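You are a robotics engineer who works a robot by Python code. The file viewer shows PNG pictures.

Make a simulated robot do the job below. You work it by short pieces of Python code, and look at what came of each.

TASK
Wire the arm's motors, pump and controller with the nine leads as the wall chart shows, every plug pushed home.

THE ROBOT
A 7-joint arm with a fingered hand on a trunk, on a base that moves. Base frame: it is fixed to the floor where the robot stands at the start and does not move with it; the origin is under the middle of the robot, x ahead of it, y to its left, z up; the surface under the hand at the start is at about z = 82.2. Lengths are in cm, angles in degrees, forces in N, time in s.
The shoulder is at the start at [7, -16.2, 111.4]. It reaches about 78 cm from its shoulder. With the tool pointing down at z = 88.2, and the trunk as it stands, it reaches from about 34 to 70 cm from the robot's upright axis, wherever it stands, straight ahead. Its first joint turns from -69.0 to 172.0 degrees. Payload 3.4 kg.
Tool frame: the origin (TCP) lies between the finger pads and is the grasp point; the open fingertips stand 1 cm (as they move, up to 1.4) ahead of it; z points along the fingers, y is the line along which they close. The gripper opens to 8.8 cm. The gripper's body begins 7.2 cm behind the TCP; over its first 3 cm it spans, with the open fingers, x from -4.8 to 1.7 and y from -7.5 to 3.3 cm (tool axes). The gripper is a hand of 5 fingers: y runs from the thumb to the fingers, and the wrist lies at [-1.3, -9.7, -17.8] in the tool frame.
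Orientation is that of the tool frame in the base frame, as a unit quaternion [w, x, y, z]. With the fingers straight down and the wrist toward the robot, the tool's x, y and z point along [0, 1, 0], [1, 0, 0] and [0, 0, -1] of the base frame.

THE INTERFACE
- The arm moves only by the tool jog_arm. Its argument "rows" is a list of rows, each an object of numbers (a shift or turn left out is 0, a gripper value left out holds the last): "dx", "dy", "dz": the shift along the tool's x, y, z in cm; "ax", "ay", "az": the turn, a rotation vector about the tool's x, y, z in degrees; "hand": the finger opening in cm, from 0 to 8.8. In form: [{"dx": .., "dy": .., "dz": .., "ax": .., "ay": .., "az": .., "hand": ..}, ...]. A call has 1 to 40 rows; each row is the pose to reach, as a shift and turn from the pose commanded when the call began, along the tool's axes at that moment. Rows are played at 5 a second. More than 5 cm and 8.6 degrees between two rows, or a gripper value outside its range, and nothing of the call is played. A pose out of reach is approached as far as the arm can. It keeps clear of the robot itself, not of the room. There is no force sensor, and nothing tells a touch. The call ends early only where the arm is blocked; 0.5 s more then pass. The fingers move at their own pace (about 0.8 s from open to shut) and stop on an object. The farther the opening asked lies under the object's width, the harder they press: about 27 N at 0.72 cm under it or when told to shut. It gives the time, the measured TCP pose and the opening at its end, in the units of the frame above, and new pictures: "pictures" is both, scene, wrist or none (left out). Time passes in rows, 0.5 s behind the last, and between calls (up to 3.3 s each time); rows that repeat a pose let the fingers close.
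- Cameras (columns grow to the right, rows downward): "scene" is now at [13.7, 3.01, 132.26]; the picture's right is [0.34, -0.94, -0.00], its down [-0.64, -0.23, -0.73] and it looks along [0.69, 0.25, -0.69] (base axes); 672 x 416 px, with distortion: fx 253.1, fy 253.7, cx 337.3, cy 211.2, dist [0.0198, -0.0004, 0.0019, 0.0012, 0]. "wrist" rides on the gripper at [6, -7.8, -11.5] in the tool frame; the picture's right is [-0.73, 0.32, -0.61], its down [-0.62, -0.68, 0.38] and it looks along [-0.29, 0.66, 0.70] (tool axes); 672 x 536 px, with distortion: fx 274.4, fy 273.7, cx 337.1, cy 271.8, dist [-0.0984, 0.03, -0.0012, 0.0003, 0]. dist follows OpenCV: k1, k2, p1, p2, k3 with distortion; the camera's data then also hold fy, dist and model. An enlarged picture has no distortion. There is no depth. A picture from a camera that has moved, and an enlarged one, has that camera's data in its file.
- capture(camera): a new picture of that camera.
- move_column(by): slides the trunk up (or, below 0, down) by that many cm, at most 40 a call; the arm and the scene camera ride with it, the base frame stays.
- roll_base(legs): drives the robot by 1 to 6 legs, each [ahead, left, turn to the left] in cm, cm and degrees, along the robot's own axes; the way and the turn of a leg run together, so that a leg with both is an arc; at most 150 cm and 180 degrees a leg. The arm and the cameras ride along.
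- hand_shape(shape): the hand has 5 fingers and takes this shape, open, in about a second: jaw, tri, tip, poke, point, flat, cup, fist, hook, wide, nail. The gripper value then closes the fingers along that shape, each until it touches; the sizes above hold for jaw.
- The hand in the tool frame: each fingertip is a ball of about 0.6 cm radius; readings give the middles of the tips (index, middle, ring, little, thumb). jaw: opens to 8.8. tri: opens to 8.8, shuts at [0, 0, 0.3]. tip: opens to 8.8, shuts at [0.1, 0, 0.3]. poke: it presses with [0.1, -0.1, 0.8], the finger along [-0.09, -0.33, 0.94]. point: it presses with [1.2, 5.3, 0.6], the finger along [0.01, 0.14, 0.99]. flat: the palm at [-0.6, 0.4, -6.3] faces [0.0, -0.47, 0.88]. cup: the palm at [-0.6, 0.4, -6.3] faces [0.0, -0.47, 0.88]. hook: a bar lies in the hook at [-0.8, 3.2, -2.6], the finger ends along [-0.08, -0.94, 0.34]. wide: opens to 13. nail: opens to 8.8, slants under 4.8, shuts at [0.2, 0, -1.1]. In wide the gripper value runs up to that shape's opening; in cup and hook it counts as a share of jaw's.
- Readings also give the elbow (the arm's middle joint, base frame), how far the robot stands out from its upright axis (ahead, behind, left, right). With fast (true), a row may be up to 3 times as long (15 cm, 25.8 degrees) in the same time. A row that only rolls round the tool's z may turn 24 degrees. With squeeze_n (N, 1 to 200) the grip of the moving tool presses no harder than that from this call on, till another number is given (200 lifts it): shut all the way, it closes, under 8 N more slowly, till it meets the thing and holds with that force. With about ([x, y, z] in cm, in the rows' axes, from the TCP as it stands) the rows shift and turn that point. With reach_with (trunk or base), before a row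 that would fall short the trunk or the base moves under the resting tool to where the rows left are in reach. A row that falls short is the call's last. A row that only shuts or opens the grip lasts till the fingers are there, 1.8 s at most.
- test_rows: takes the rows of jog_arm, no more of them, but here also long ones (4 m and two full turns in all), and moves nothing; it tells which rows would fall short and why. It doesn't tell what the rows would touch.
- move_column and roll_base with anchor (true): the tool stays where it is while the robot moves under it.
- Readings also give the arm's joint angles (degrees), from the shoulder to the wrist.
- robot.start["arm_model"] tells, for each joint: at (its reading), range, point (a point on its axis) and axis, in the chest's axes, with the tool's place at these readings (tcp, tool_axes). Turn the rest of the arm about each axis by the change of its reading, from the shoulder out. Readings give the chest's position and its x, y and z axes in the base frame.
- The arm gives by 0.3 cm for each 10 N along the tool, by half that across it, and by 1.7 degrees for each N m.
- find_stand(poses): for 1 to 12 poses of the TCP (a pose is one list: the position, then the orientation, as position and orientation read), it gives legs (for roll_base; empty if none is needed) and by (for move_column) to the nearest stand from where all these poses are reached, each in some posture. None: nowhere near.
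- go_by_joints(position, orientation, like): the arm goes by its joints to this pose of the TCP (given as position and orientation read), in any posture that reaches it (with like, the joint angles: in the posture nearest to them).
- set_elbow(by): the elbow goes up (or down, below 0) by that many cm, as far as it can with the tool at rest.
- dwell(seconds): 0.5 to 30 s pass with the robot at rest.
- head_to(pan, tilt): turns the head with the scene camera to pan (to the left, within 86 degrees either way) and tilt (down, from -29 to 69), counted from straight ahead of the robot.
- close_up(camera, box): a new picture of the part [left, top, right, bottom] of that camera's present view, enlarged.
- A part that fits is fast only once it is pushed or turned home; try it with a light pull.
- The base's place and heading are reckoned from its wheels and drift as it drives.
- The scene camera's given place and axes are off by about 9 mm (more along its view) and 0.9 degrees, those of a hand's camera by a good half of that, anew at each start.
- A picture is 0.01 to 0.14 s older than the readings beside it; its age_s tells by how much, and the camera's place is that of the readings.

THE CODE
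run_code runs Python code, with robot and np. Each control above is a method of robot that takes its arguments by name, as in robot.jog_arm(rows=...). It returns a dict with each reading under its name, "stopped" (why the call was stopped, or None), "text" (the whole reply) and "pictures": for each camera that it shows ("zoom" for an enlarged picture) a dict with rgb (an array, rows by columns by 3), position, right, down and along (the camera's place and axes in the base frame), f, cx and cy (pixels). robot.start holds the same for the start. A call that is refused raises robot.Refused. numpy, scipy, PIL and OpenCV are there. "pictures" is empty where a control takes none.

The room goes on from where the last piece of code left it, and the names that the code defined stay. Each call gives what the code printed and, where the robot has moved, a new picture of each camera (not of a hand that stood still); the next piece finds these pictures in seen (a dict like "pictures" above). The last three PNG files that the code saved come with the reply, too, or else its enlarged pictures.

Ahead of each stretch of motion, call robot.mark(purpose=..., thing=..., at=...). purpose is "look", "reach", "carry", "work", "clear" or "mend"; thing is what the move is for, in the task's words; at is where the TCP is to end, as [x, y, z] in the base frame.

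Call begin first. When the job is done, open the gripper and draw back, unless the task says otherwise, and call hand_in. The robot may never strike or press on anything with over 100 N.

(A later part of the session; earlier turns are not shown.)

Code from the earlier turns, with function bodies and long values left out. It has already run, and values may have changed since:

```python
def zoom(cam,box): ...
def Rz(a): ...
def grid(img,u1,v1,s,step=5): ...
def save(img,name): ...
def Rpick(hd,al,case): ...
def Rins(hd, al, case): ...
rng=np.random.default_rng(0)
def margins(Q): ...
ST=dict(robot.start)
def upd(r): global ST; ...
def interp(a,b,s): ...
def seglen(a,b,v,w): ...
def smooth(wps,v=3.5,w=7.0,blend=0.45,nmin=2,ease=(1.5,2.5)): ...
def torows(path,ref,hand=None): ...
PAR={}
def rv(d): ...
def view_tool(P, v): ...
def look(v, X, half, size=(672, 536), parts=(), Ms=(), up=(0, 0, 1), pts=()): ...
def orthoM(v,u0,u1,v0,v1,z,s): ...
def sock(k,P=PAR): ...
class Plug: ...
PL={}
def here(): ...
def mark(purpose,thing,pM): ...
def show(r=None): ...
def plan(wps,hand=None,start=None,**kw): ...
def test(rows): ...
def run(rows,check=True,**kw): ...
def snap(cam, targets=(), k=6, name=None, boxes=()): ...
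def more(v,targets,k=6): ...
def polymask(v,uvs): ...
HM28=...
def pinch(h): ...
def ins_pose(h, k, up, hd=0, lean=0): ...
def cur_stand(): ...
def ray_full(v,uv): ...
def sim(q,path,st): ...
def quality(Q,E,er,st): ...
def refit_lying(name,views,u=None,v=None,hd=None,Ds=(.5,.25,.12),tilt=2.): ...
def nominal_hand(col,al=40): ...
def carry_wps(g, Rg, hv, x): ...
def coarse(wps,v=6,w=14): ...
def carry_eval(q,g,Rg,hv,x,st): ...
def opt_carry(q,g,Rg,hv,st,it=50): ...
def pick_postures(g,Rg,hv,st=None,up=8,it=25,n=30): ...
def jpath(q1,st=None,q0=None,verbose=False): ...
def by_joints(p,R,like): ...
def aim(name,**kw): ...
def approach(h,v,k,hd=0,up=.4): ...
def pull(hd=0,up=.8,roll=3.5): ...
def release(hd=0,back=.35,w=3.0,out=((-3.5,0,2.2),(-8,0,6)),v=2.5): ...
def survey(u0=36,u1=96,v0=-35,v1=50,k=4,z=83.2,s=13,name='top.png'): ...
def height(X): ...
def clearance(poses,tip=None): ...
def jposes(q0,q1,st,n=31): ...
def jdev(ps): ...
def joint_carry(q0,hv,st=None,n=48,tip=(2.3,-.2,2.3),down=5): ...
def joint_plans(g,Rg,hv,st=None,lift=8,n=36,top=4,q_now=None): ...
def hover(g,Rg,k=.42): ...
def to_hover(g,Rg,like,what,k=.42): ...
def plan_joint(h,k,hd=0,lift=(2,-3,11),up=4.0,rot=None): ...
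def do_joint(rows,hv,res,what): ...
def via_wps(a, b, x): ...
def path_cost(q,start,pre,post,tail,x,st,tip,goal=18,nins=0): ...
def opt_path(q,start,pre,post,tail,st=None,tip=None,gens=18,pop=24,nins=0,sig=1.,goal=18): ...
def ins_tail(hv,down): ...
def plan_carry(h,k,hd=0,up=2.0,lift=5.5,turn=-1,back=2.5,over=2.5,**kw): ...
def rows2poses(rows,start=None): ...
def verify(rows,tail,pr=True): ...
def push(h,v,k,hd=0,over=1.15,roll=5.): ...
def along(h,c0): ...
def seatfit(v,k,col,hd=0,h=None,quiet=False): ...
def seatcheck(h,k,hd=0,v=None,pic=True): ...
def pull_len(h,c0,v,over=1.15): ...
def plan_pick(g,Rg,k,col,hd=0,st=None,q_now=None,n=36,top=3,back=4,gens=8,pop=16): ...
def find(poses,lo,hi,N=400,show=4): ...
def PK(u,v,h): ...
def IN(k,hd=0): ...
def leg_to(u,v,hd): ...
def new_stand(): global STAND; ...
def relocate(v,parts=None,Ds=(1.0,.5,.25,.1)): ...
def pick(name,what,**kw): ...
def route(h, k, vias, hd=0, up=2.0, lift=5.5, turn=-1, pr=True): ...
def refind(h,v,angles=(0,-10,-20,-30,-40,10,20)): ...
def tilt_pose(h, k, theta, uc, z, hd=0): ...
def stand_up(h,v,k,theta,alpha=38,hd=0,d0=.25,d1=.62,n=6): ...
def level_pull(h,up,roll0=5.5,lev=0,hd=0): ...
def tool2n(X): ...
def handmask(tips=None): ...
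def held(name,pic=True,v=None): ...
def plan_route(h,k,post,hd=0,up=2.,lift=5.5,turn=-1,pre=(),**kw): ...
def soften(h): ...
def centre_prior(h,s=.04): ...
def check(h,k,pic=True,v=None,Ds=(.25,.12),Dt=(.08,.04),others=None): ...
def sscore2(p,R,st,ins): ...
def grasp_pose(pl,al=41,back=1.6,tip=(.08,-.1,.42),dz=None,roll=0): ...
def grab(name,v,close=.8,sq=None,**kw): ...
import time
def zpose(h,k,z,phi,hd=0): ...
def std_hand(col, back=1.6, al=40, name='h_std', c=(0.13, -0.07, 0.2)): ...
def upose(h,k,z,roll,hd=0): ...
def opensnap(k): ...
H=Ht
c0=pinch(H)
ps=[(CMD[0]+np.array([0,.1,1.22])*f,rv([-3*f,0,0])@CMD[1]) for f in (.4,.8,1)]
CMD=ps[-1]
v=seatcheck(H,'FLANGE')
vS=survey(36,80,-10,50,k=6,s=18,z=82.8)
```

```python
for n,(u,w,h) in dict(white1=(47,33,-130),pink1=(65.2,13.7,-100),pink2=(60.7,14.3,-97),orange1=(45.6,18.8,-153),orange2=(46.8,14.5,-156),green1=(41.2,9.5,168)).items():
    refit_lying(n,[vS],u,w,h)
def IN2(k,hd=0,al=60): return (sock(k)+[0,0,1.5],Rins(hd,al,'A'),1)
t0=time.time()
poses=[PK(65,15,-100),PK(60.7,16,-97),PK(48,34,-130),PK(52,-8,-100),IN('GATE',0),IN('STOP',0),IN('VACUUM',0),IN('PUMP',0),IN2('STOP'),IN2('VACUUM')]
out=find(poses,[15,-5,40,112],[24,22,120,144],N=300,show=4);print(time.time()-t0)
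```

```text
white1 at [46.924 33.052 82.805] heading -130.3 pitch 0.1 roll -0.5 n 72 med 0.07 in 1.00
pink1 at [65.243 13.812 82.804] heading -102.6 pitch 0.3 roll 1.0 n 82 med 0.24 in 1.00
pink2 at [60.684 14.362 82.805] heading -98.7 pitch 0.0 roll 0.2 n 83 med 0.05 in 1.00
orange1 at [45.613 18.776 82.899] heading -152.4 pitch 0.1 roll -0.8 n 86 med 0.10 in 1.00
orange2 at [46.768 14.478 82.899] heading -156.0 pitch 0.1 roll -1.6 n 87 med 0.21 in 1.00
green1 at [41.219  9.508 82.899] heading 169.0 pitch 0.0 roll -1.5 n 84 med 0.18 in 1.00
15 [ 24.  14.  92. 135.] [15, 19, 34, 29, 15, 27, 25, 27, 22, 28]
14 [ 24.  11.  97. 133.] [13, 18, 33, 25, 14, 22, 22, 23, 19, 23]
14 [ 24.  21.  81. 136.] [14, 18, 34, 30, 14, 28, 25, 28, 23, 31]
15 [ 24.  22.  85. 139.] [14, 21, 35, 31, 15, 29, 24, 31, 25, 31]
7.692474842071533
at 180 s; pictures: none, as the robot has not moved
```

```python
C=np.array([64.3,2.5,82.85]);t,R=CMD;q=np.array(ST['joint angles']);st=cur_stand()
g1,Rg1=grasp_pose(PL['purple1'])
for h,al in ((-85,25),(-95,25),(-85,10),(104,20),(110,5)):
    Rc=Rpick(h,al,'A');gc=C-Rc@np.array([.05,0,.3]);hp=hover(gc,Rc,.35)
    wps=[(t+[-2,0,3.5],R),((t+hp)/2+[-3,0,5],interp((t,R),(hp,Rc),.5)[1]),(hp,Rc),(gc,Rc),(gc+[0,1,16],Rc),(np.array([53,-6,97.]),Rc),(np.array([52,1,84.]),Rc),(np.array([52,1,90.]),Rc),(hover(g1,Rg1),Rg1),(g1,Rg1)]
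    ps=[(t,R)];ix=[]
    for a,b in zip([(t,R)]+wps[:-1],wps):
        n=int(np.ceil(seglen(a,b,5,10)));ps+=[interp(a,b,(i+1)/n) for i in range(n)];ix.append(len(ps)-1)
    Q,E,er=sim(q,ps,st);m=quality(Q,E,er,st);print(h,al,len(ps),'min',m.min().round(),m[ix].round(),Q[ix[3]].round(),Q[-1].round())
```

```text
-85 25 36 min -18.0 [ 31.  36. -12.  -7. -18.   2.   3.  -0.  13.  15.] [ 36.  34. -71.  35. -89.  88.  56.] [ -1.  56. -66.  56. -55.  66.  70.]
-95 25 34 min -38.0 [ 31.  29. -10. -38. -14.   8.   8.   5.  14.  15.] [ 36.  31. -69.  25. -84.  87.  55.] [ -1.  56. -67.  56. -54.  66.  70.]
-85 10 36 min -5.0 [31. 35. -0.  3. -5. 19. 18. 15. 15. 16.] [ 32.  41. -69.  43. -81.  78.  46.] [  2.  57. -72.  56. -51.  65.  69.]
104 20 41 min -3.0 [31. 32. 11. 15. -3.  8. 22. 14. 19. 21.] [-13.  52. -46.  91. 149.  40. -41.] [ 13.  58. -94.  56. -37.  60.  63.]
110 5 39 min -17.0 [ 31.  30.  -1.   1. -17.   0.  13.   4.  -1.   1.] [-10.  51. -46.  94. 163.  51. -68.] [ -16.   48.  -28.   56.   98.  -80. -104.]
at 180 s; pictures: none, as the robot has not moved
```

```python
def chain(q,start,wps,st,v=5,w=10):
    ps=[start];ix=[]
    for a,b in zip([start]+wps[:-1],wps):
        n=max(1,int(np.ceil(seglen(a,b,v,w))));ps+=[interp(a,b,(i+1)/n) for i in range(n)];ix.append(len(ps)-1)
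    Q,E,er=sim(q,ps,st);return Q,quality(Q,E,er,st),ix,ps
out=[]
for h in (-110,-100,115,125,135):
  for al in (-20,-10,0,10,20,30):
    Rc=Rpick(h,al,'A');gc=C-Rc@np.array([.05,0,.3]);hp=hover(gc,Rc,.35)
    wps=[(t+[-2,0,3.5],R),((t+hp)/2+[-3,0,3],interp((t,R),(hp,Rc),.5)[1]),(hp,Rc),(gc,Rc),(gc+[0,1,15],Rc),(np.array([54,-5,96.]),Rc),(np.array([53,1,84.]),Rc),(np.array([53,1,90.]),Rc),(hover(g1,Rg1),Rg1),(g1,Rg1)]
    Q,m,ix,ps=chain(q,(t,R),wps,st);out.append((m.min(),h,al,len(ps),m[ix].round(),Q[ix[3]].round(),Q[-1].round()))
for o in sorted(out,key=lambda o:-o[0])[:10]: print(round(o[0]),*o[1:])
```

```text
21 -100 -20 35 [31. 46. 32. 34. 38. 29. 50. 40. 21. 23.] [ 23.  57. -79.  60. -36.  47.  16.] [  19.   57. -107.   56.  -27.   58.   59.]
21 -110 -10 32 [31. 43. 36. 37. 38. 27. 50. 39. 21. 22.] [ 26.  57. -81.  62. -41.  44.  36.] [  16.   57. -102.   56.  -31.   59.   61.]
20 135 30 36 [31. 37. 46. 49. 33. 25. 46. 35. 20. 22.] [ -2.  59. -62.  73.  66.  19.  36.] [ 15.  58. -98.  56. -34.  59.  62.]
20 -100 -10 34 [31. 44. 28. 29. 29. 29. 49. 41. 20. 22.] [ 27.  55. -79.  58. -49.  52.  32.] [ 14.  58. -97.  56. -35.  59.  62.]
20 125 30 37 [31. 36. 46. 46. 29. 22. 47. 33. 20. 22.] [-12.  55. -47.  78.  91.  16.  11.] [ 14.  58. -97.  56. -34.  59.  62.]
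19 115 30 38 [31. 35. 37. 48. 20. 20. 38. 31. 19. 22.] [-15.  54. -45.  82. 116.  23.  -9.] [ 14.  58. -96.  56. -35.  59.  62.]
19 -110 0 31 [31. 36. 27. 27. 26. 29. 49. 42. 19. 21.] [ 29.  53. -80.  56. -52.  54.  49.] [ 13.  58. -94.  56. -37.  60.  63.]
19 -100 0 33 [31. 38. 20. 21. 19. 30. 42. 41. 19. 21.] [ 30.  51. -79.  53. -58.  60.  45.] [ 11.  58. -91.  56. -39.  60.  64.]
15 -110 10 31 [31. 29. 15. 16. 15. 33. 38. 37. 18. 20.] [ 32.  47. -78.  46. -58.  65.  56.] [ 10.  58. -89.  56. -40.  61.  65.]
15 -110 -20 33 [31. 46. 41. 42. 44. 27. 50. 38. 15. 19.] [ 21.  59. -80.  64. -28.  39.  17.] [  29.   54. -128.   56.  -10.   55.   51.]
at 180 s; pictures: none, as the robot has not moved
```

```python
Rc=Rpick(130,26,'A');gc=np.array([64.3,2.3,82.85])-Rc@np.array([.05,0,.3]);hp=hover(gc,Rc,.3)
t,R=CMD;t1=t+[0,.15,-.15]
wps=[(t1+[-2.5,0,3.5],R),((t+hp)/2+[-4,0,4],interp((t,R),(hp,Rc),.5)[1]),(hp,Rc)]
mv=smooth([(t1,R)]+wps,v=3.2,w=7);ps=[(t1,R),(t1,R)]+mv
hand=[None,2.8]+[None]*(len(mv)-1)+[2.3]
rows=torows(ps,CMD,hand);print(len(rows),clearance(ps).round(0));Q,E,er=sim(ST['joint angles'],ps+[(gc,Rc)],cur_stand());print(margins(Q).round(),Q[-1].round());print(test(rows))
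mark('clear','purple plug in FLANGE',ps[5][0]);
r1=rows[:2];
```

```text
15 [-3. -3. -2. -0.  7.  7.  7.  7.  7.  6.  5.  4.  4.  3.  3.]
[35. 35. 34. 32. 31. 32. 33. 34. 36. 38. 41. 43. 46. 48. 48. 52.] [-14.  55. -42.  79.  95.  11.  -1.]
every row is in reach
at 180 s; pictures: scene, wrist
```

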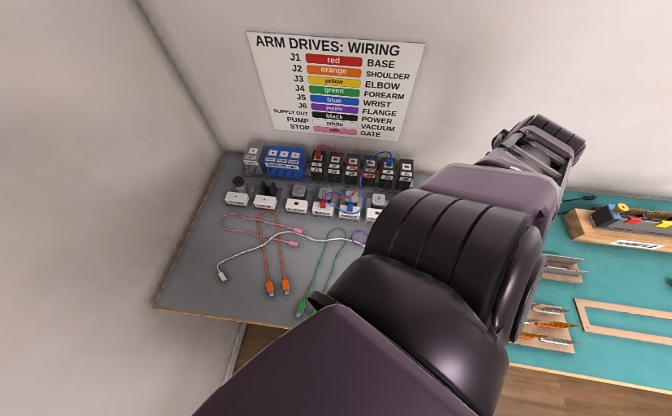

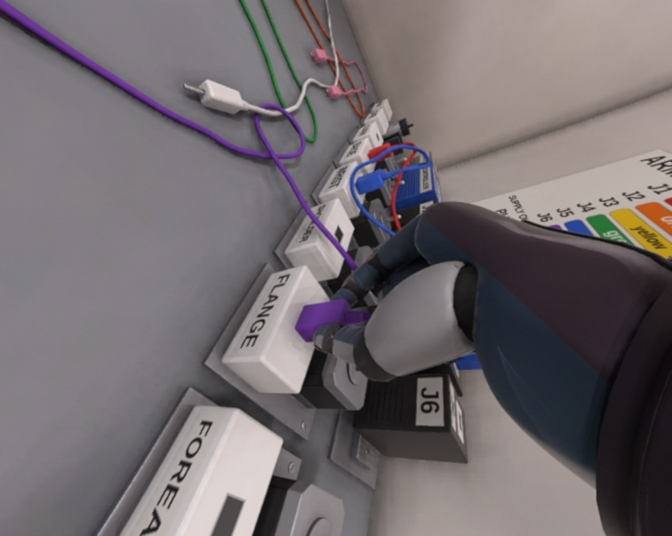

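```python
mv=smooth([(t1,R),(t1+[-1.6,0,3],R),(t1+[-5.5,0,7],R)],v=2.8,w=7);ps=[(t1,R),(t1,R)]+mv
mark('clear','purple plug in FLANGE',ps[-1][0]);run(torows(ps,CMD,[None,2.8]+[None]*len(mv)),check=False)
t,R=here();mark('reach','white cord caught in the purple curl',hp)
rows=plan([((t+hp)/2+[-2,1,2.5],interp((t,R),(hp,Rc),.55)[1]),(hp,Rc)],hand=(2.3,.3,.9),v=3.2,w=7);run(rows);
```

```text
t 182.9 M [ 68.726 -18.857  94.94 ] w 2.99 q [-41.4, 88.6, -59.4, 94.3, 86.9, 58.1, -37.9] chest z 139.96 tips [-0.01, 1.99, 0.3] [-0.05, -2.16, 0.19]
t 185.8 M [62.178  0.804 87.5  ] w 2.3 q [-19.0, 65.8, -46.9, 95.4, 116.3, 20.8, -16.8] chest z 139.97 tips [-0.03, 1.7, 0.42] [0.01, -1.67, 0.21]
at 186 s; pictures: scene, wrist
```

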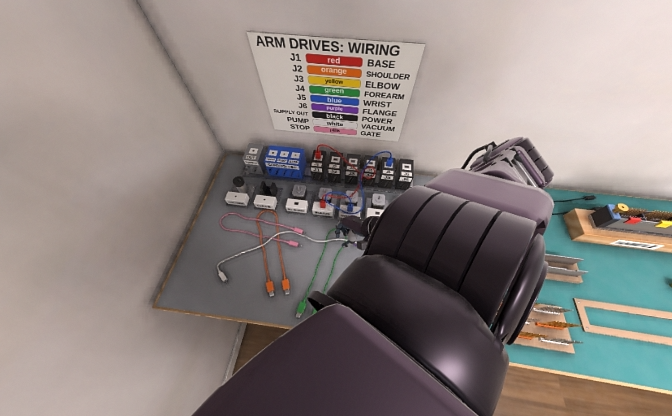

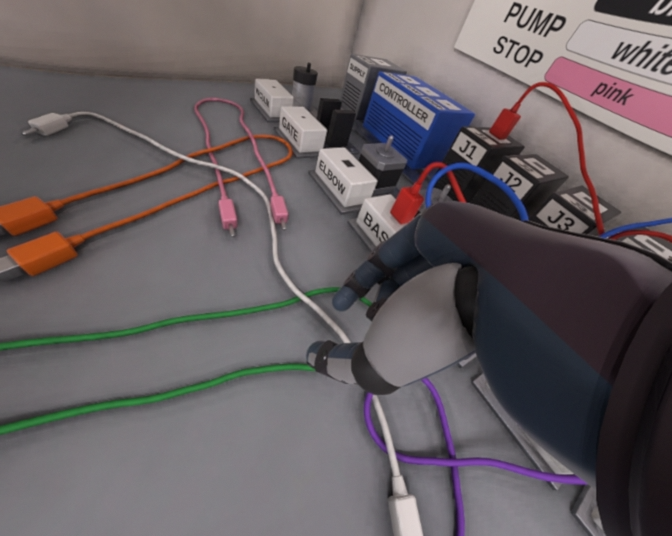

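```python
C=np.array([64.3,2.3,82.8])
v=snap('wrist',[C,C+[0,3,0],C+[0,-4,0],C+[-2,-10,0]],k=5);vs=snap('scene',[C,C+[0,-8,0]],k=6)
save(grid(orthoM(v,56,72,-12,10,82.8,36),72,10,36),'a.png');save(grid(orthoM(vs,56,72,-12,10,82.8,36),72,10,36),'b.png')
```

```text
at 186 s; pictures: a.png, b.png
```

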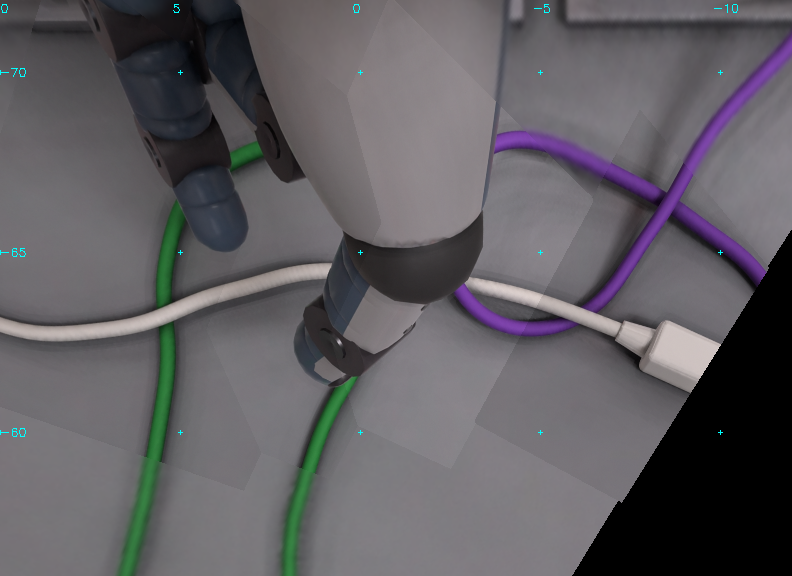

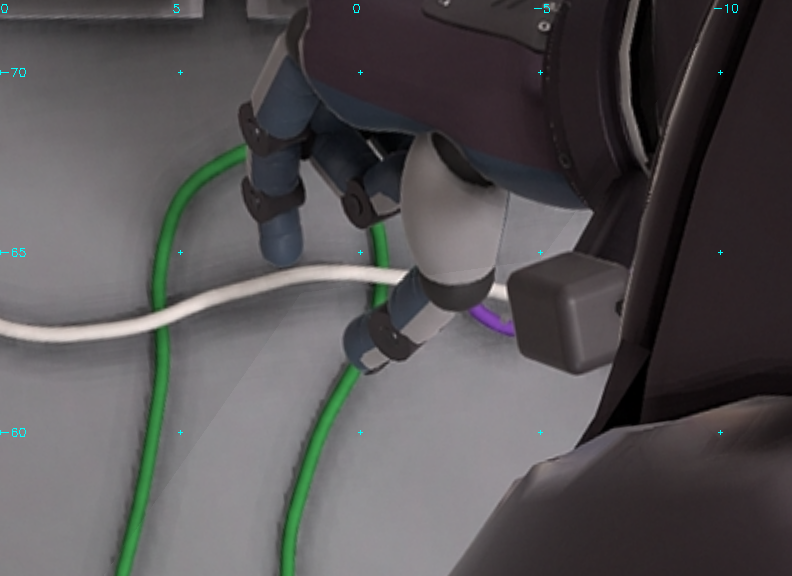

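```python
gc=np.array([64.25,2.35,82.86])-Rc@np.array([.03,0,.3]);mark('reach','white cord caught in the purple curl',gc)
rows=plan([(gc+[0,0,1.8],Rc),(gc,Rc)],v=1.4,blend=.5);rows+=[dict(rows[-1]),dict(rows[-1],hand=0.)];run(rows,squeeze_n=10);
```

```text
t 188.1 M [64.424  1.868 83.23 ] w 1.39 q [-13.2, 56.6, -45.4, 79.6, 95.2, 12.9, 0.6] chest z 140.07 tips [0.02, 1.15, 0.34] [0.13, -1.6, 0.29]
at 188 s; pictures: scene, wrist
```

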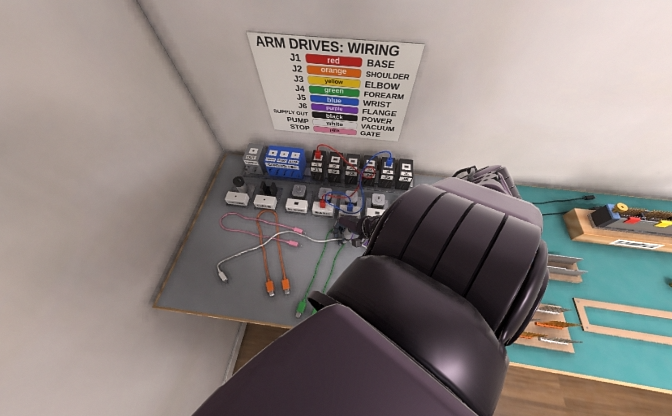

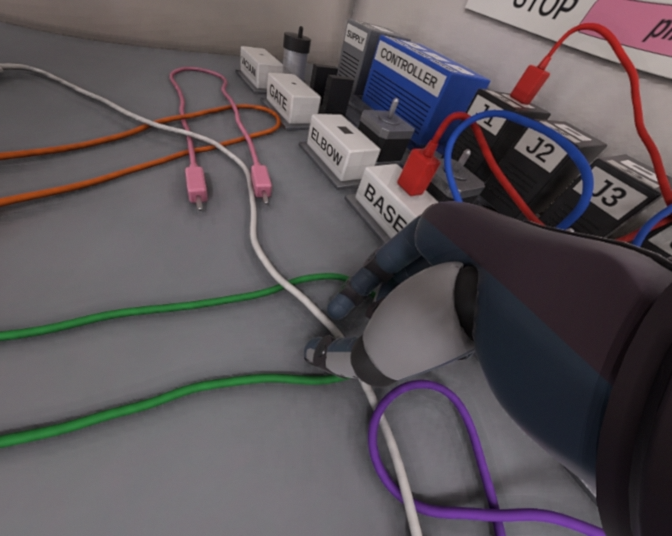

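```python
t,R=here();v=snap('wrist',[t]);save(look(v,t,3.5,(640,520)),'a.png')
```

```text
at 189 s; pictures: a.png
```

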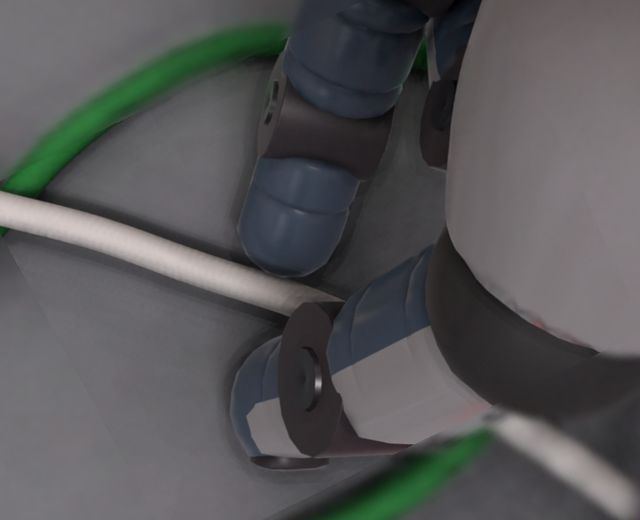

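```python
show();p=(gc+[0,0,.16],Rc);run(torows([p,p,p],(gc,Rc),[0.,0.,0.]),check=False);CMD=p
```

```text
t 188.1 M [64.424  1.868 83.23 ] w 1.39 q [-13.2, 56.6, -45.4, 79.6, 95.2, 12.9, 0.6] chest z 140.07 tips [0.02, 1.15, 0.34] [0.13, -1.6, 0.29]
t 189.7 M [64.431  2.064 83.25 ] w 0.01 q [-13.4, 56.6, -45.2, 79.9, 96.1, 13.2, -0.3] chest z 140.08 tips [0.25, 0.13, 0.28] [0.0, -0.74, 0.51]
at 190 s; pictures: scene, wrist
```

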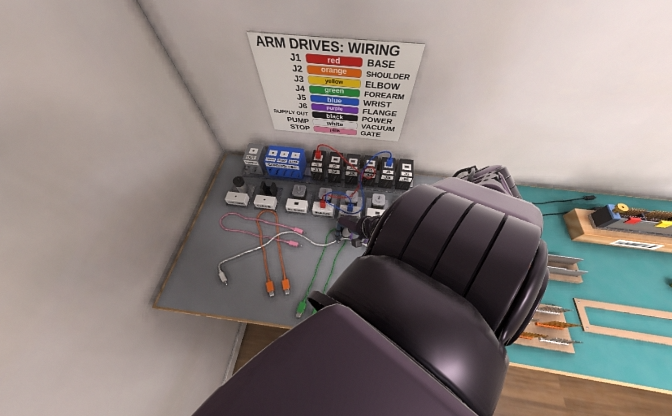

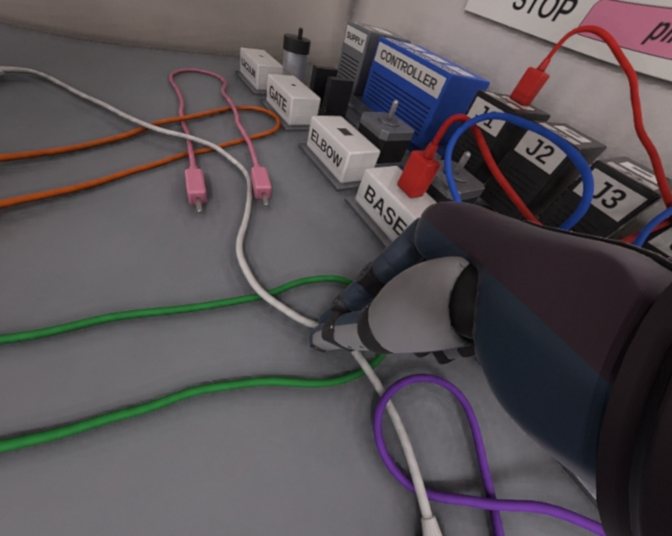

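```python
t,R=here();v=snap('wrist',[t]);show();save(look(v,t,3.5,(640,520)),'a.png')
```

```text
t 189.7 M [64.431  2.064 83.25 ] w 0.01 q [-13.4, 56.6, -45.2, 79.9, 96.1, 13.2, -0.3] chest z 140.08 tips [0.25, 0.13, 0.28] [0.0, -0.74, 0.51]
at 190 s; pictures: a.png
```

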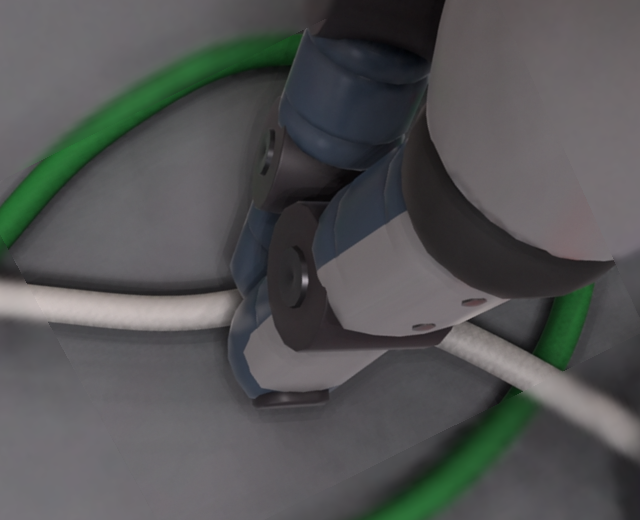

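```python
tg=(gc+[-1,2.5,16],Rc);mark('mend','lift white lead out of the purple curl',tg[0])
rows=plan([(gc+[0,0,3],Rc),tg],start=CMD,v=2.0);Q,E,er=sim(ST['joint angles'],rows2poses(rows),cur_stand());print(margins(Q).round());run(rows);
```

```text
[52. 52. 47. 40. 35. 31. 27. 23. 20. 18. 18.]
t 192.4 M [63.377  4.547 99.19 ] w 0.01 q [-8.5, 85.7, -54.4, 119.8, 145.6, 29.7, -32.7] chest z 140.09 tips [0.14, 0.24, 0.3] [-0.09, -0.55, 0.45]
at 193 s; pictures: scene, wrist
```

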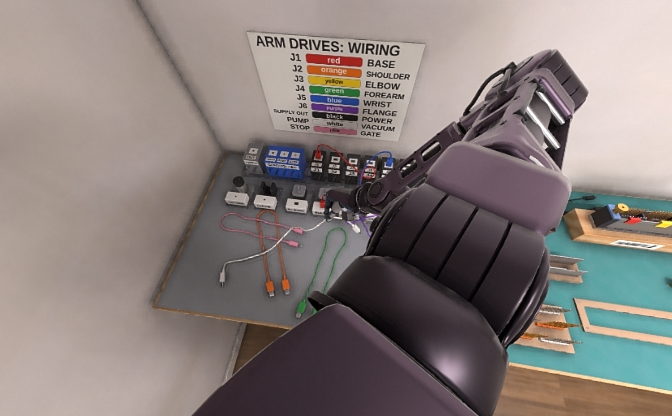

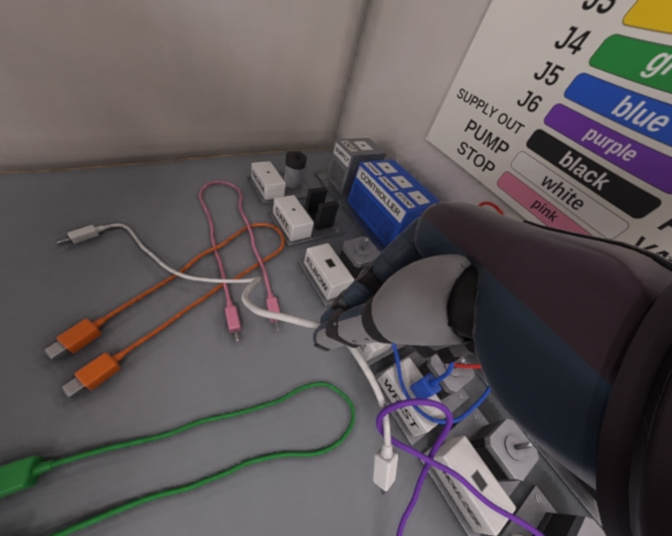

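```python
v=snap('wrist',boxes=[[330,350,500,486],[350,400,462,490]]);vs=snap('scene',boxes=[[320,195,400,245]])
save(v['pics'][1]['rgb'],'a.png');save(vs['pics'][1]['rgb'],'b.png')
```

```text
at 193 s; pictures: a.png, b.png
```

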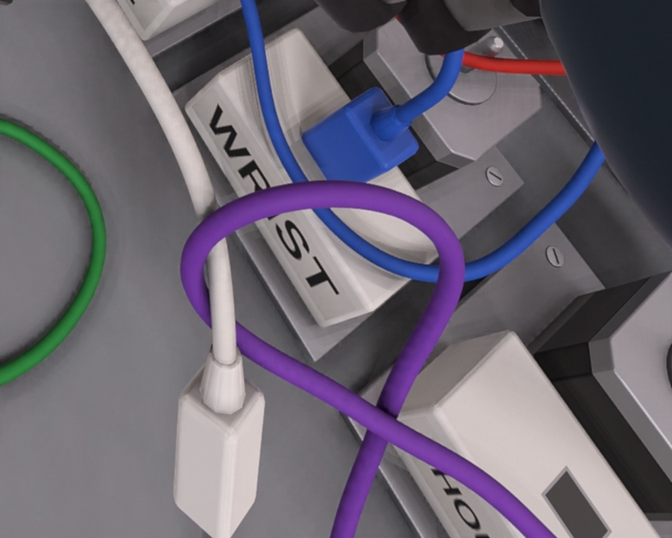

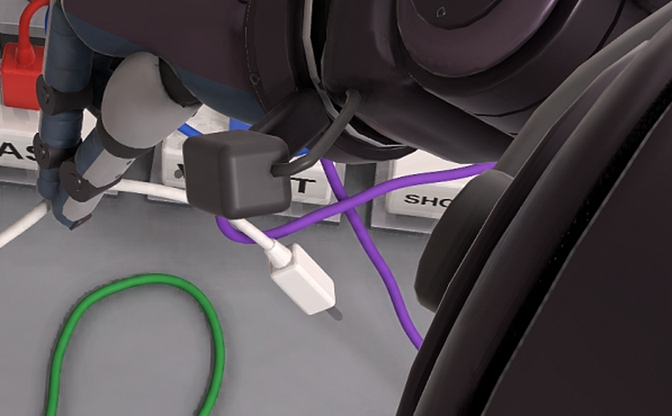

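```python
t,R=here();q=np.array(ST['joint angles'])
for d,h,al in (([0,12,3],135,26),([0,12,3],140,35),([0,12,3],130,40),([1,12,2],150,30)):
    tg=(t+d,Rpick(h,al,'A'));Q,m,ix,ps=chain(q,(t,R),[tg],cur_stand(),3,6);print(d,h,al,m.round(),Q[-1].round())
```

```text
[0, 12, 3] 135 26 [ 18.   7.  -5. -15. -23. -30.] [ 21.  73. -61. 117. 194.  33. -82.]
[0, 12, 3] 140 35 [ 18.  11.   2.  -8. -18. -28.] [ 27.  75. -69. 110. 192.  14. -75.]
[0, 12, 3] 130 40 [18. 13.  7.  2. -3. -8.] [ 12.  73. -57. 113. 172.  19. -52.]
[1, 12, 2] 150 30 [ 18.   9.  -3. -19. -35. -51.] [  51.   74.  -95.  104.  215.    7. -102.]
at 193 s; pictures: none, as the robot has not moved
```

```python
out=[]
for i in range(160):
    r=rng.normal(size=3)*18;R1=rv(r)@R
    Q,m,ix,ps=chain(q,(t,R),[(t+[0,11,3],R1)],cur_stand(),4,9);out.append((min(m[1:].min(),22)-np.linalg.norm(r)/6,m[1:].min(),r,Q[-1]))
for o in sorted(out,key=lambda o:-o[0])[:6]: print(round(o[1]),o[2].round(),o[3].round(),(rv(o[2])@R)[:,2].round(2),(rv(o[2])@R)[:,1].round(2))
```

```text
24 [19. -8.  9.] [ -3.  71. -46. 112. 124.  22. -29.] [-0.24  0.58 -0.78] [0.64 0.7  0.32]
25 [22. -9.  2.] [ -4.  69. -48. 113. 124.  32. -27.] [-0.16  0.64 -0.75] [0.72 0.6  0.36]
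23 [ 18. -14.   4.] [ -2.  69. -50. 115. 130.  35. -39.] [-0.1   0.6  -0.79] [0.67 0.63 0.39]
25 [17. 10. 17.] [-11.  63. -22. 101. 119. -14. -18.] [-0.54  0.46 -0.71] [0.56 0.82 0.12]
26 [27. -2.  0.] [ -7.  68. -44. 109. 109.  28.  -6.] [-0.26  0.71 -0.66] [0.76 0.57 0.31]
23 [16. -2. 24.] [ -9.  67. -28. 104. 117.  -7. -27.] [-0.41  0.44 -0.8 ] [0.44 0.86 0.24]
at 193 s; pictures: none, as the robot has not moved
```

```python
tg=(t+[0,11,3],rv([24,-3,3])@R);mark('mend','draw white lead out of the purple curl',tg[0]);run(plan([tg],v=1.8,w=5));
```

```text
t 194.8 M [ 63.569  15.64  102.08 ] w 0.01 q [-6.2, 69.5, -44.4, 110.1, 114.2, 26.0, -12.1] chest z 140.1 tips [0.14, 0.24, 0.3] [-0.09, -0.55, 0.45]
at 195 s; pictures: scene, wrist
```

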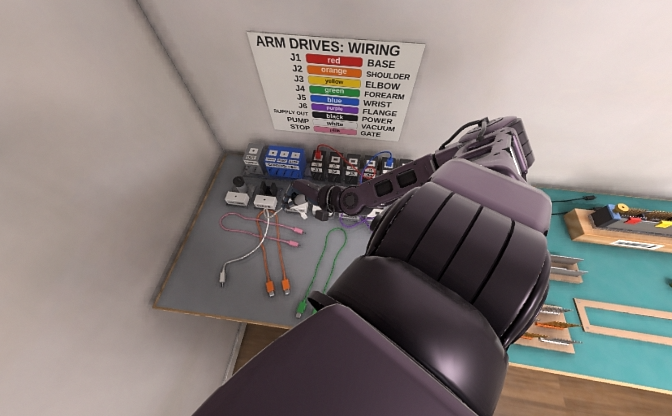

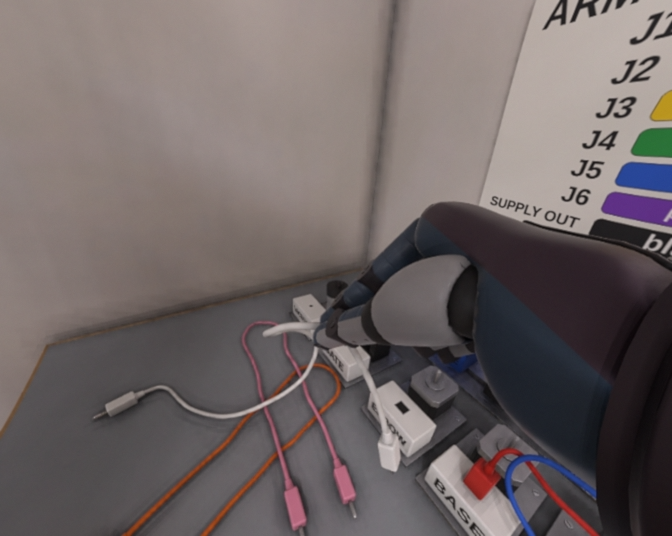

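```python
v=snap('wrist',boxes=[[340,380,452,470],[340,420,452,510]]);vS=survey(36,80,-15,50,k=5,s=16,z=82.8)
save(v['pics'][0]['rgb'][300:536,250:520].repeat(2,0).repeat(2,1),'a.png');save(zoom('scene',[270,180,350,230])['rgb'],'b.png')
```

```text
s80_ n 890 med 0.09 in 0.92 vn [ 0.048  0.008 -0.023  0.011 -0.018  0.   ]
at 196 s; pictures: top.png, a.png, b.png
```

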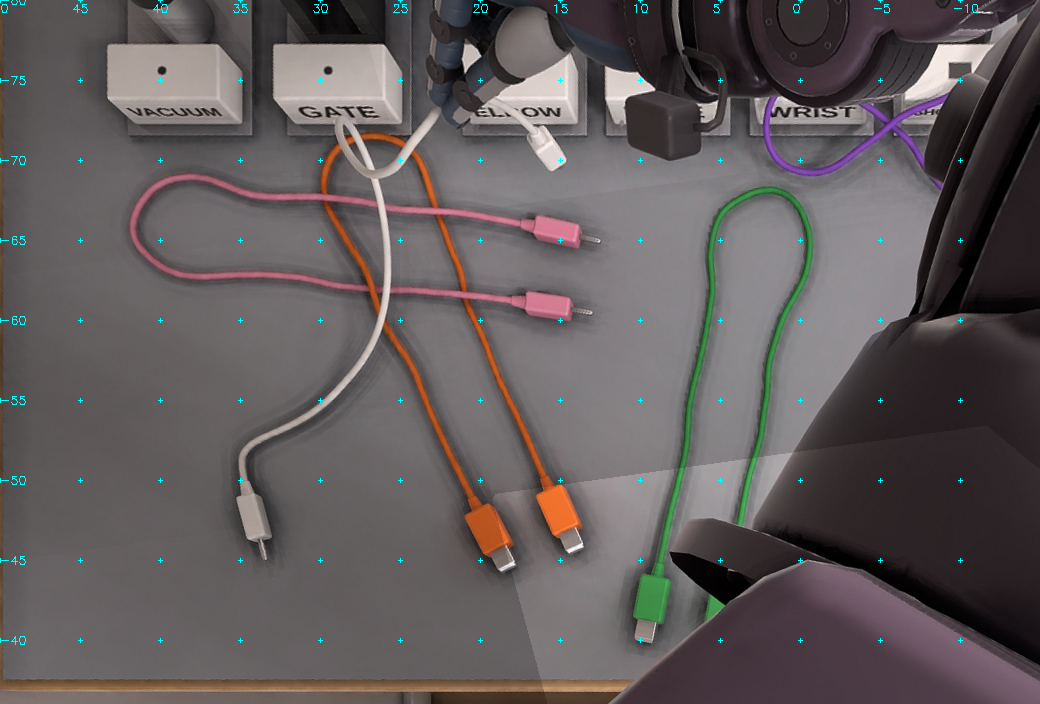

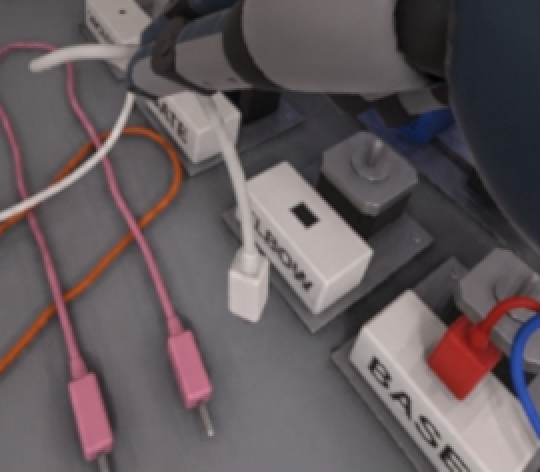

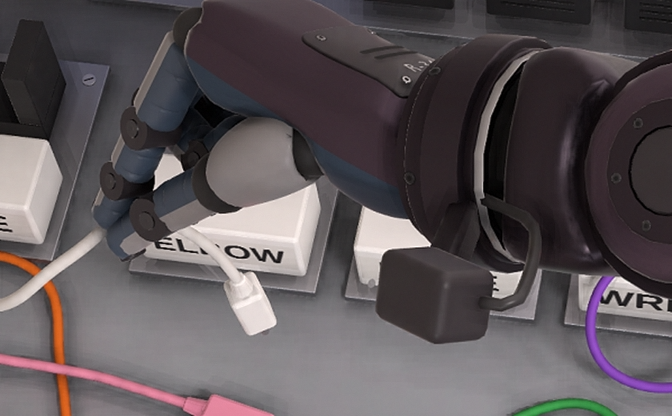

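```python
def tri2(a,b):
    A=np.zeros((3,3));y=np.zeros(3)
    for o,d in (a,b): P=np.eye(3)-np.outer(d,d);A+=P;y+=P@o
    return np.linalg.solve(A,y)
print(ray_full(v,(388,453)))
for w,s_ in (((388,453),(270+253/8.4,180+305/8.4)),((387,432),(270+235/8.4,180+272/8.4))): print(tri2(ray_full(v,w),ray_full(vS,s_)))
t,R=here();q=np.array(ST['joint angles']);print(t)
for h,al in ((130,30),(115,35),(100,40),(115,45),(100,30)):
    R2=Rpick(h,al,'A')
    wps=[(np.array([54,2,100.]),interp((t,R),(t,R2),.6)[1]),(np.array([49.5,-5,96.]),R2),(np.array([51,-2.5,90.]),R2),(np.array([54,2,84.3]),R2),(np.array([54,1,90.]),R2),(hover(g1,Rg1),Rg1),(g1,Rg1)]
    Q,m,ix,ps=chain(q,(t,R),wps,cur_stand());print(h,al,m.min().round(),m[ix].round(),Q[ix[3]].round(),Q[-1].round())
```

```text
(array([ 57.299,   6.347, 111.063]), array([[ 0.416,  0.275, -0.867]]))
[73.207 16.864 78.018]
[70.609 15.954 85.875]
[ 63.569  15.64  102.08 ]
130 30 17.0 [17. 20. 34. 50. 35. 20. 22.] [-16.  56. -57.  93. 111.  29. -16.] [  15.   57. -100.   55.  -32.   59.   61.]
115 35 17.0 [17. 21. 31. 41. 35. 19. 21.] [-18.  52. -57.  93. 113.  40.  -8.] [ 14.  57. -97.  55. -34.  60.  62.]
100 40 12.0 [17. 12. 21. 31. 25. 19. 21.] [-20.  47. -55.  93. 115.  50.  -1.] [ 13.  57. -95.  55. -35.  60.  62.]
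115 45 19.0 [21. 24. 32. 42. 38. 19. 21.] [-19.  50. -57.  85.  91.  39.  18.] [ 13.  57. -96.  55. -35.  60.  62.]
100 30 7.0 [13.  7. 16. 26. 19. 19. 21.] [-18.  48. -57.  99. 131.  55. -20.] [ 13.  57. -96.  55. -35.  60.  62.]
at 196 s; pictures: none, as the robot has not moved
```

```python
R2=Rpick(118,43,'A')
wps=[(np.array([54,3,101.]),interp((t,R),(t,R2),.6)[1]),(np.array([49,-5.5,97.]),R2),(np.array([50.5,-3.5,92.]),R2),(np.array([54.5,2.5,84.8]),R2)]
rows=plan(wps,v=2.4,w=5);print(len(rows));verify(rows,[wps[-1]],False)
mark('mend','lay the freed white lead on the mat',wps[-1][0]);run(rows);
```

```text
20
end [-17.  53. -57.  88.  94.  37.  14.] margin 19.0 max step 2.0
every row is in reach
t 200.2 M [54.517  2.629 84.83 ] w 0.01 q [-18.1, 52.8, -55.9, 88.0, 93.8, 36.3, 13.5] chest z 140.1 tips [0.22, -0.13, 0.16] [-0.46, -0.37, 0.21]
at 200 s; pictures: scene, wrist
```

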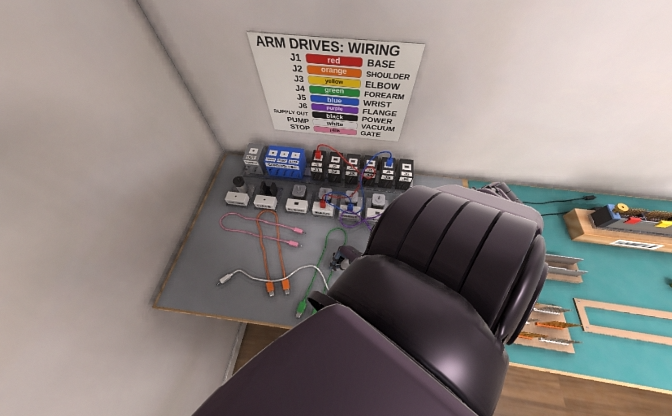

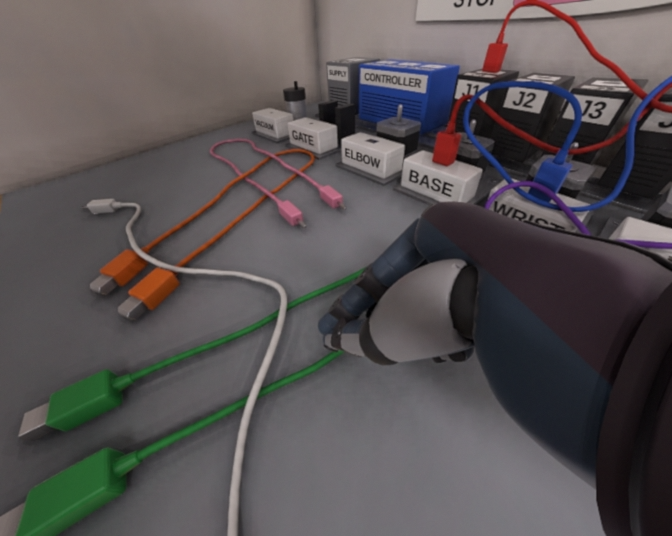

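```python
t,R=here();q=np.array(ST['joint angles']);g1e=g1+[2,2.5,0];hp=hover(g1e,Rg1,.6)
(c,m,cl,Q,wps),x=opt_path(q,(t,R),[(t+[0,-1,4],R)],[(hp,Rg1)],[(hover(g1e,Rg1),Rg1),(g1e,Rg1)],cur_stand(),None,gens=6,pop=16)
print(round(m),round(cl,1),Q[-1].round(),x.round(1),[p.round(0).tolist() for p,R in wps])
rows=plan(wps,hand=(2.9,0.,.4),v=3.4,w=7.5);print(len(rows),clearance(rows2poses(rows)).round(0));ok=verify(rows,[(g1e,Rg1)],False)
if ok and m>12: mark('reach','purple lead, second plug',hp);run(rows,squeeze_n=200)
```

```text
17 5.1 [  28.   53. -121.   50.  -17.   61.   55.] [-1.  -0.   0.5 -0.9 -0.6  0.4  1.   0.1  1.5 -0.3  0.2 -0.7  0.8 -0.3] [[55.0, 2.0, 89.0], [50.0, -6.0, 93.0], [58.0, -4.0, 89.0], [59.0, -20.0, 91.0]]
20 [1. 4. 5. 5. 6. 6. 6. 7. 7. 8. 8. 7. 6. 5. 5. 6. 6. 7. 7. 7.]
end [  43.   69. -127.   66.  -25.   64.   60.] margin 17.0 max step 8.0
every row is in reach
t 206.9 M [ 59.061 -20.123  91.27 ] w 2.8 q [39.1, 70.3, -121.1, 67.0, -27.5, 63.5, 61.4] chest z 140.1 tips [0.06, 1.97, 0.31] [0.05, -2.1, 0.26]
at 207 s; pictures: scene, wrist
```

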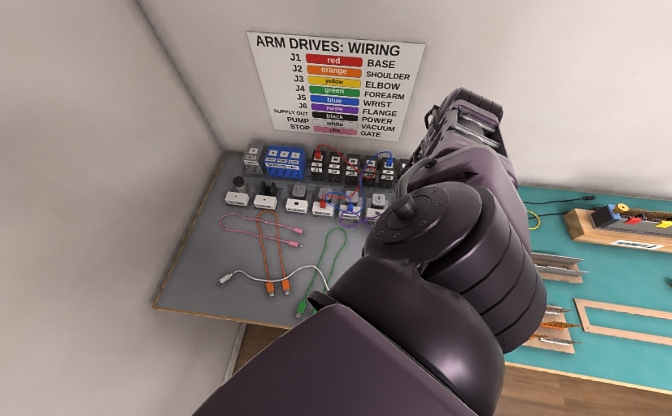

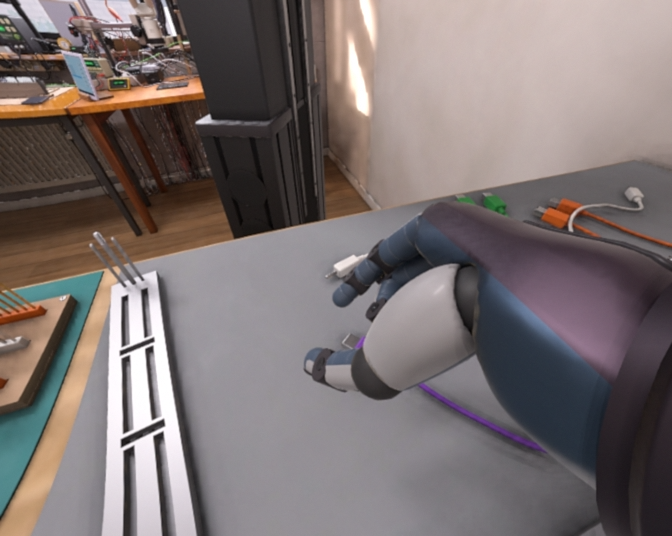

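```python
v=snap('wrist',boxes=[[300,300,412,390],[300,230,412,320],[400,360,560,488]]);v['mask']=[polymask(v,HM28)]
save(grid(orthoM(v,38,66,-26,-2,82.9,30),66,-2,30),'a.png')
```

```text
at 207 s; pictures: a.png
```

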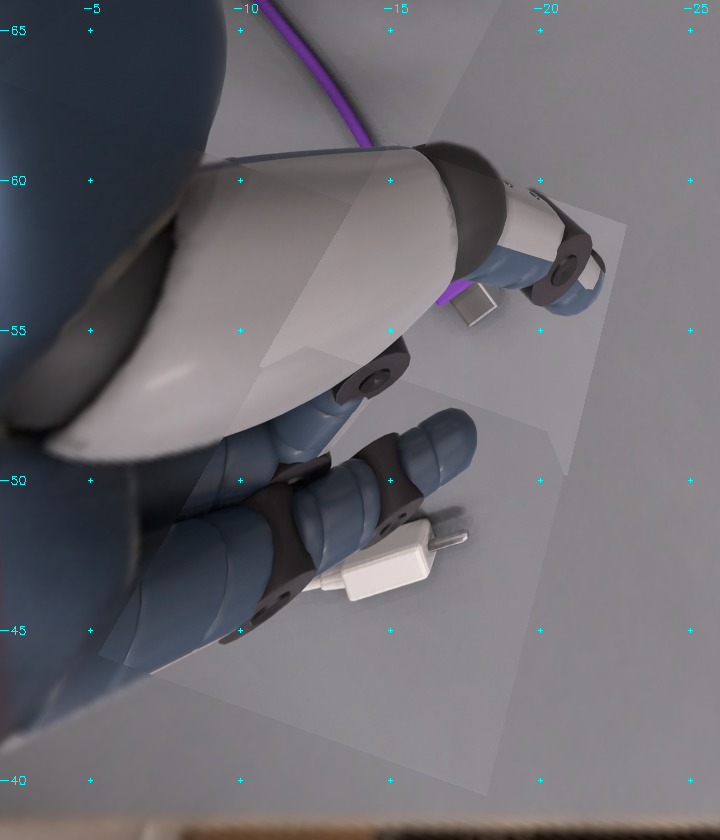

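```python
refit_lying('white2',[v],47.9,-16.2,-75)
PL['purple1']=Plug('purple1#9','purple',[57.0,-17.3,82.9],Rz(np.radians(-143)))
g1,Rg1=grasp_pose(PL['purple1']);hp=hover(g1,Rg1,.33);mark('reach','purple lead, second plug',hp)
run(plan([(hp,Rg1)],v=2,w=6));
```

```text
white2 at [ 47.711 -16.276  82.801] heading -71.9 pitch 0.8 roll -0.4 n 50 med 0.05 in 0.96
t 208.2 M [ 60.906 -17.695  88.04 ] w 2.8 q [27.5, 60.5, -114.6, 43.5, -9.1, 74.3, 58.5] chest z 140.1 tips [0.06, 1.97, 0.31] [0.05, -2.1, 0.26]
at 208 s; pictures: scene, wrist
```

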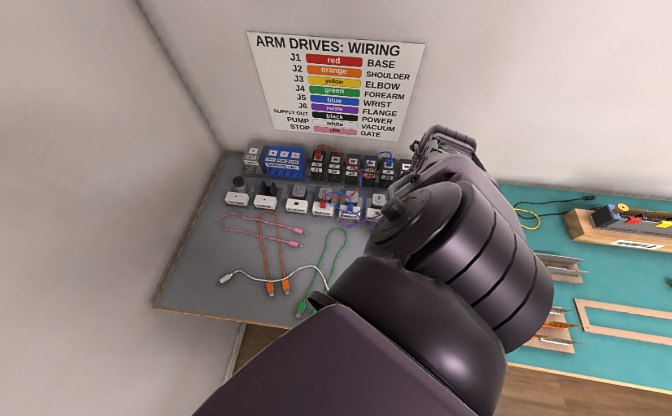

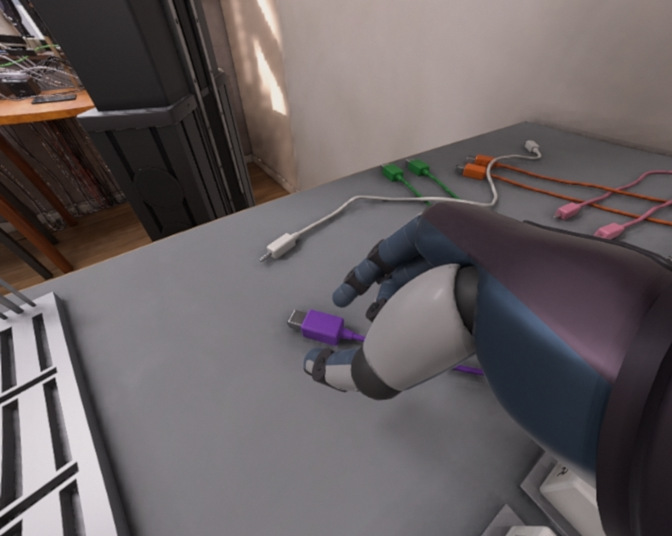

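```python
v=aim('purple1',Ds=(.7,.35,.15,.08))
```

```text
purple1 at [ 56.544 -17.536  82.91 ] heading -143.2 pitch -0.0 roll -0.1 n 72 med 0.08 in 1.00
at 208 s; pictures: a.png
```

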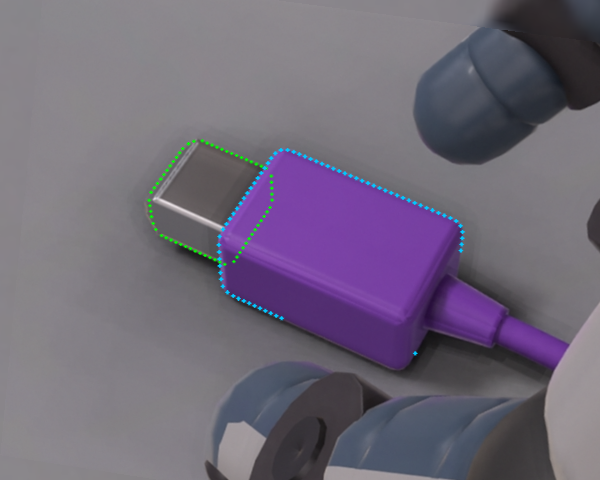

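```python
def steep_tail(hv,down,piv=20,hd=0):
    R=hv[1];Z=Rz(np.radians(hd));a=hv[0]-[0,0,down-1.7];R2=rv(Z[:,1]*piv)@R;R3=rv(Z[:,0]*7)@R2;b=a-[0,0,1.7]
    return [(a,R),(a,R2),(b,R3),(b+[0,0,1.2],R2),(b+Z@[-2,0,5],R2),(b+Z@[-6,0,8],R2)]
g1,Rg1=grasp_pose(PL['purple1']);t,R=here();q=np.array(ST['joint angles']);hvn=ins_pose(nominal_hand('purple'),'J6',2.)
for z in (140.1,137,134,131):
    st=cur_stand()[:3]+(z,)
    ps=[(t+[0,0,(z-140.1)*(1-s)],R) for s in np.linspace(0,1,5)]+[interp((t,R),(g1,Rg1),s) for s in (.5,1)]
    Q,E,er=sim(q,ps,st);m=quality(Q,E,er,st)
    (c,mm,cl,Q2,wps),x=opt_path(Q[-1],(g1,Rg1),[(g1+[0,0,5.5],Rg1)],[(hvn[0]+[-4,0,2.5],hvn[1]),hvn],steep_tail(hvn,4.4),st,(2.3,-.2,2.3),8,16,3)
    print(z,'pick',m[-1].round(),Q[-1].round(),'carry',round(mm),round(cl,1),Q2[-7].round(),Q2[-4].round())
```

```text
140.1 pick 5.0 [  21.   48. -113.   28.   -5.   76.   57.] carry 5 4.3 [  19.   79. -107.   61.   98.   55.  -45.] [  13.   62. -114.   20.   77.   61.    9.]
137 pick 14.0 [  27.   59. -115.   49.   -9.   67.   60.] carry 15 4.2 [  35.   85. -122.   70.   98.   54.  -47.] [  28.   73. -127.   41.   82.   60.   -2.]
134 pick 18.0 [  33.   66. -116.   61.  -13.   63.   63.] carry 11 4.1 [  32.   92. -113.   76.   95.   50.  -49.] [  29.   81. -117.   52.   72.   54.   -4.]
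131 pick 20.0 [  38.   73. -117.   71.  -17.   61.   67.] carry 6 4.1 [ 133.  137. -133.   82.  -68.   27.   55.] [ 143.  129. -140.   60.  -58.   46.   57.]
at 208 s; pictures: none, as the robot has not moved
```

```python
mark('reach','purple lead, second plug',g1);upd(robot.move_column(by=-3.5,anchor=True));show()
```

```text
t 209.4 M [ 60.908 -17.653  88.08 ] w 2.8 q [35.5, 68.9, -118.8, 57.9, -12.4, 69.2, 61.4] chest z 136.85 tips [0.06, 1.97, 0.31] [0.05, -2.1, 0.26]
at 209 s; pictures: scene, wrist
```

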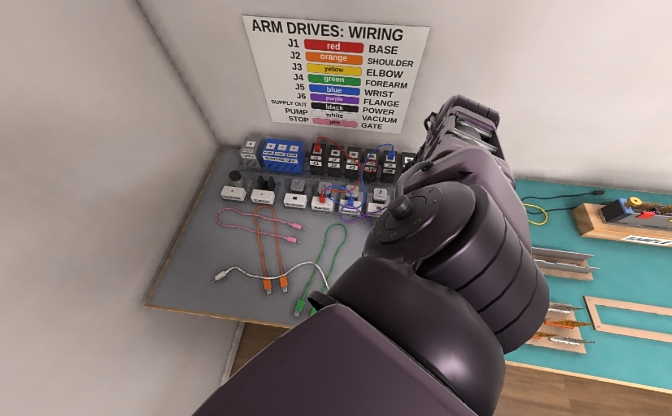

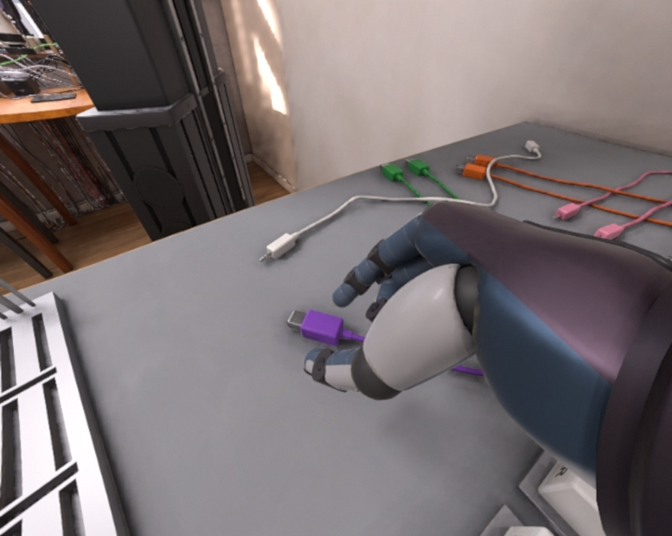

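```python
pick('purple1','purple lead, second plug',dz=.08);
```

```text
purple1 at [ 56.525 -17.565  82.889] heading -143.3 pitch 0.2 roll -0.3 n 70 med 0.16 in 1.00
t 212.5 M [ 57.981 -16.419  83.26 ] w 1.3 q [28.6, 60.2, -116.7, 51.1, -7.9, 66.1, 59.7] chest z 136.86 tips [0.14, 1.11, 0.29] [0.03, -1.34, 0.23]
at 212 s; pictures: scene, wrist, a.png
```

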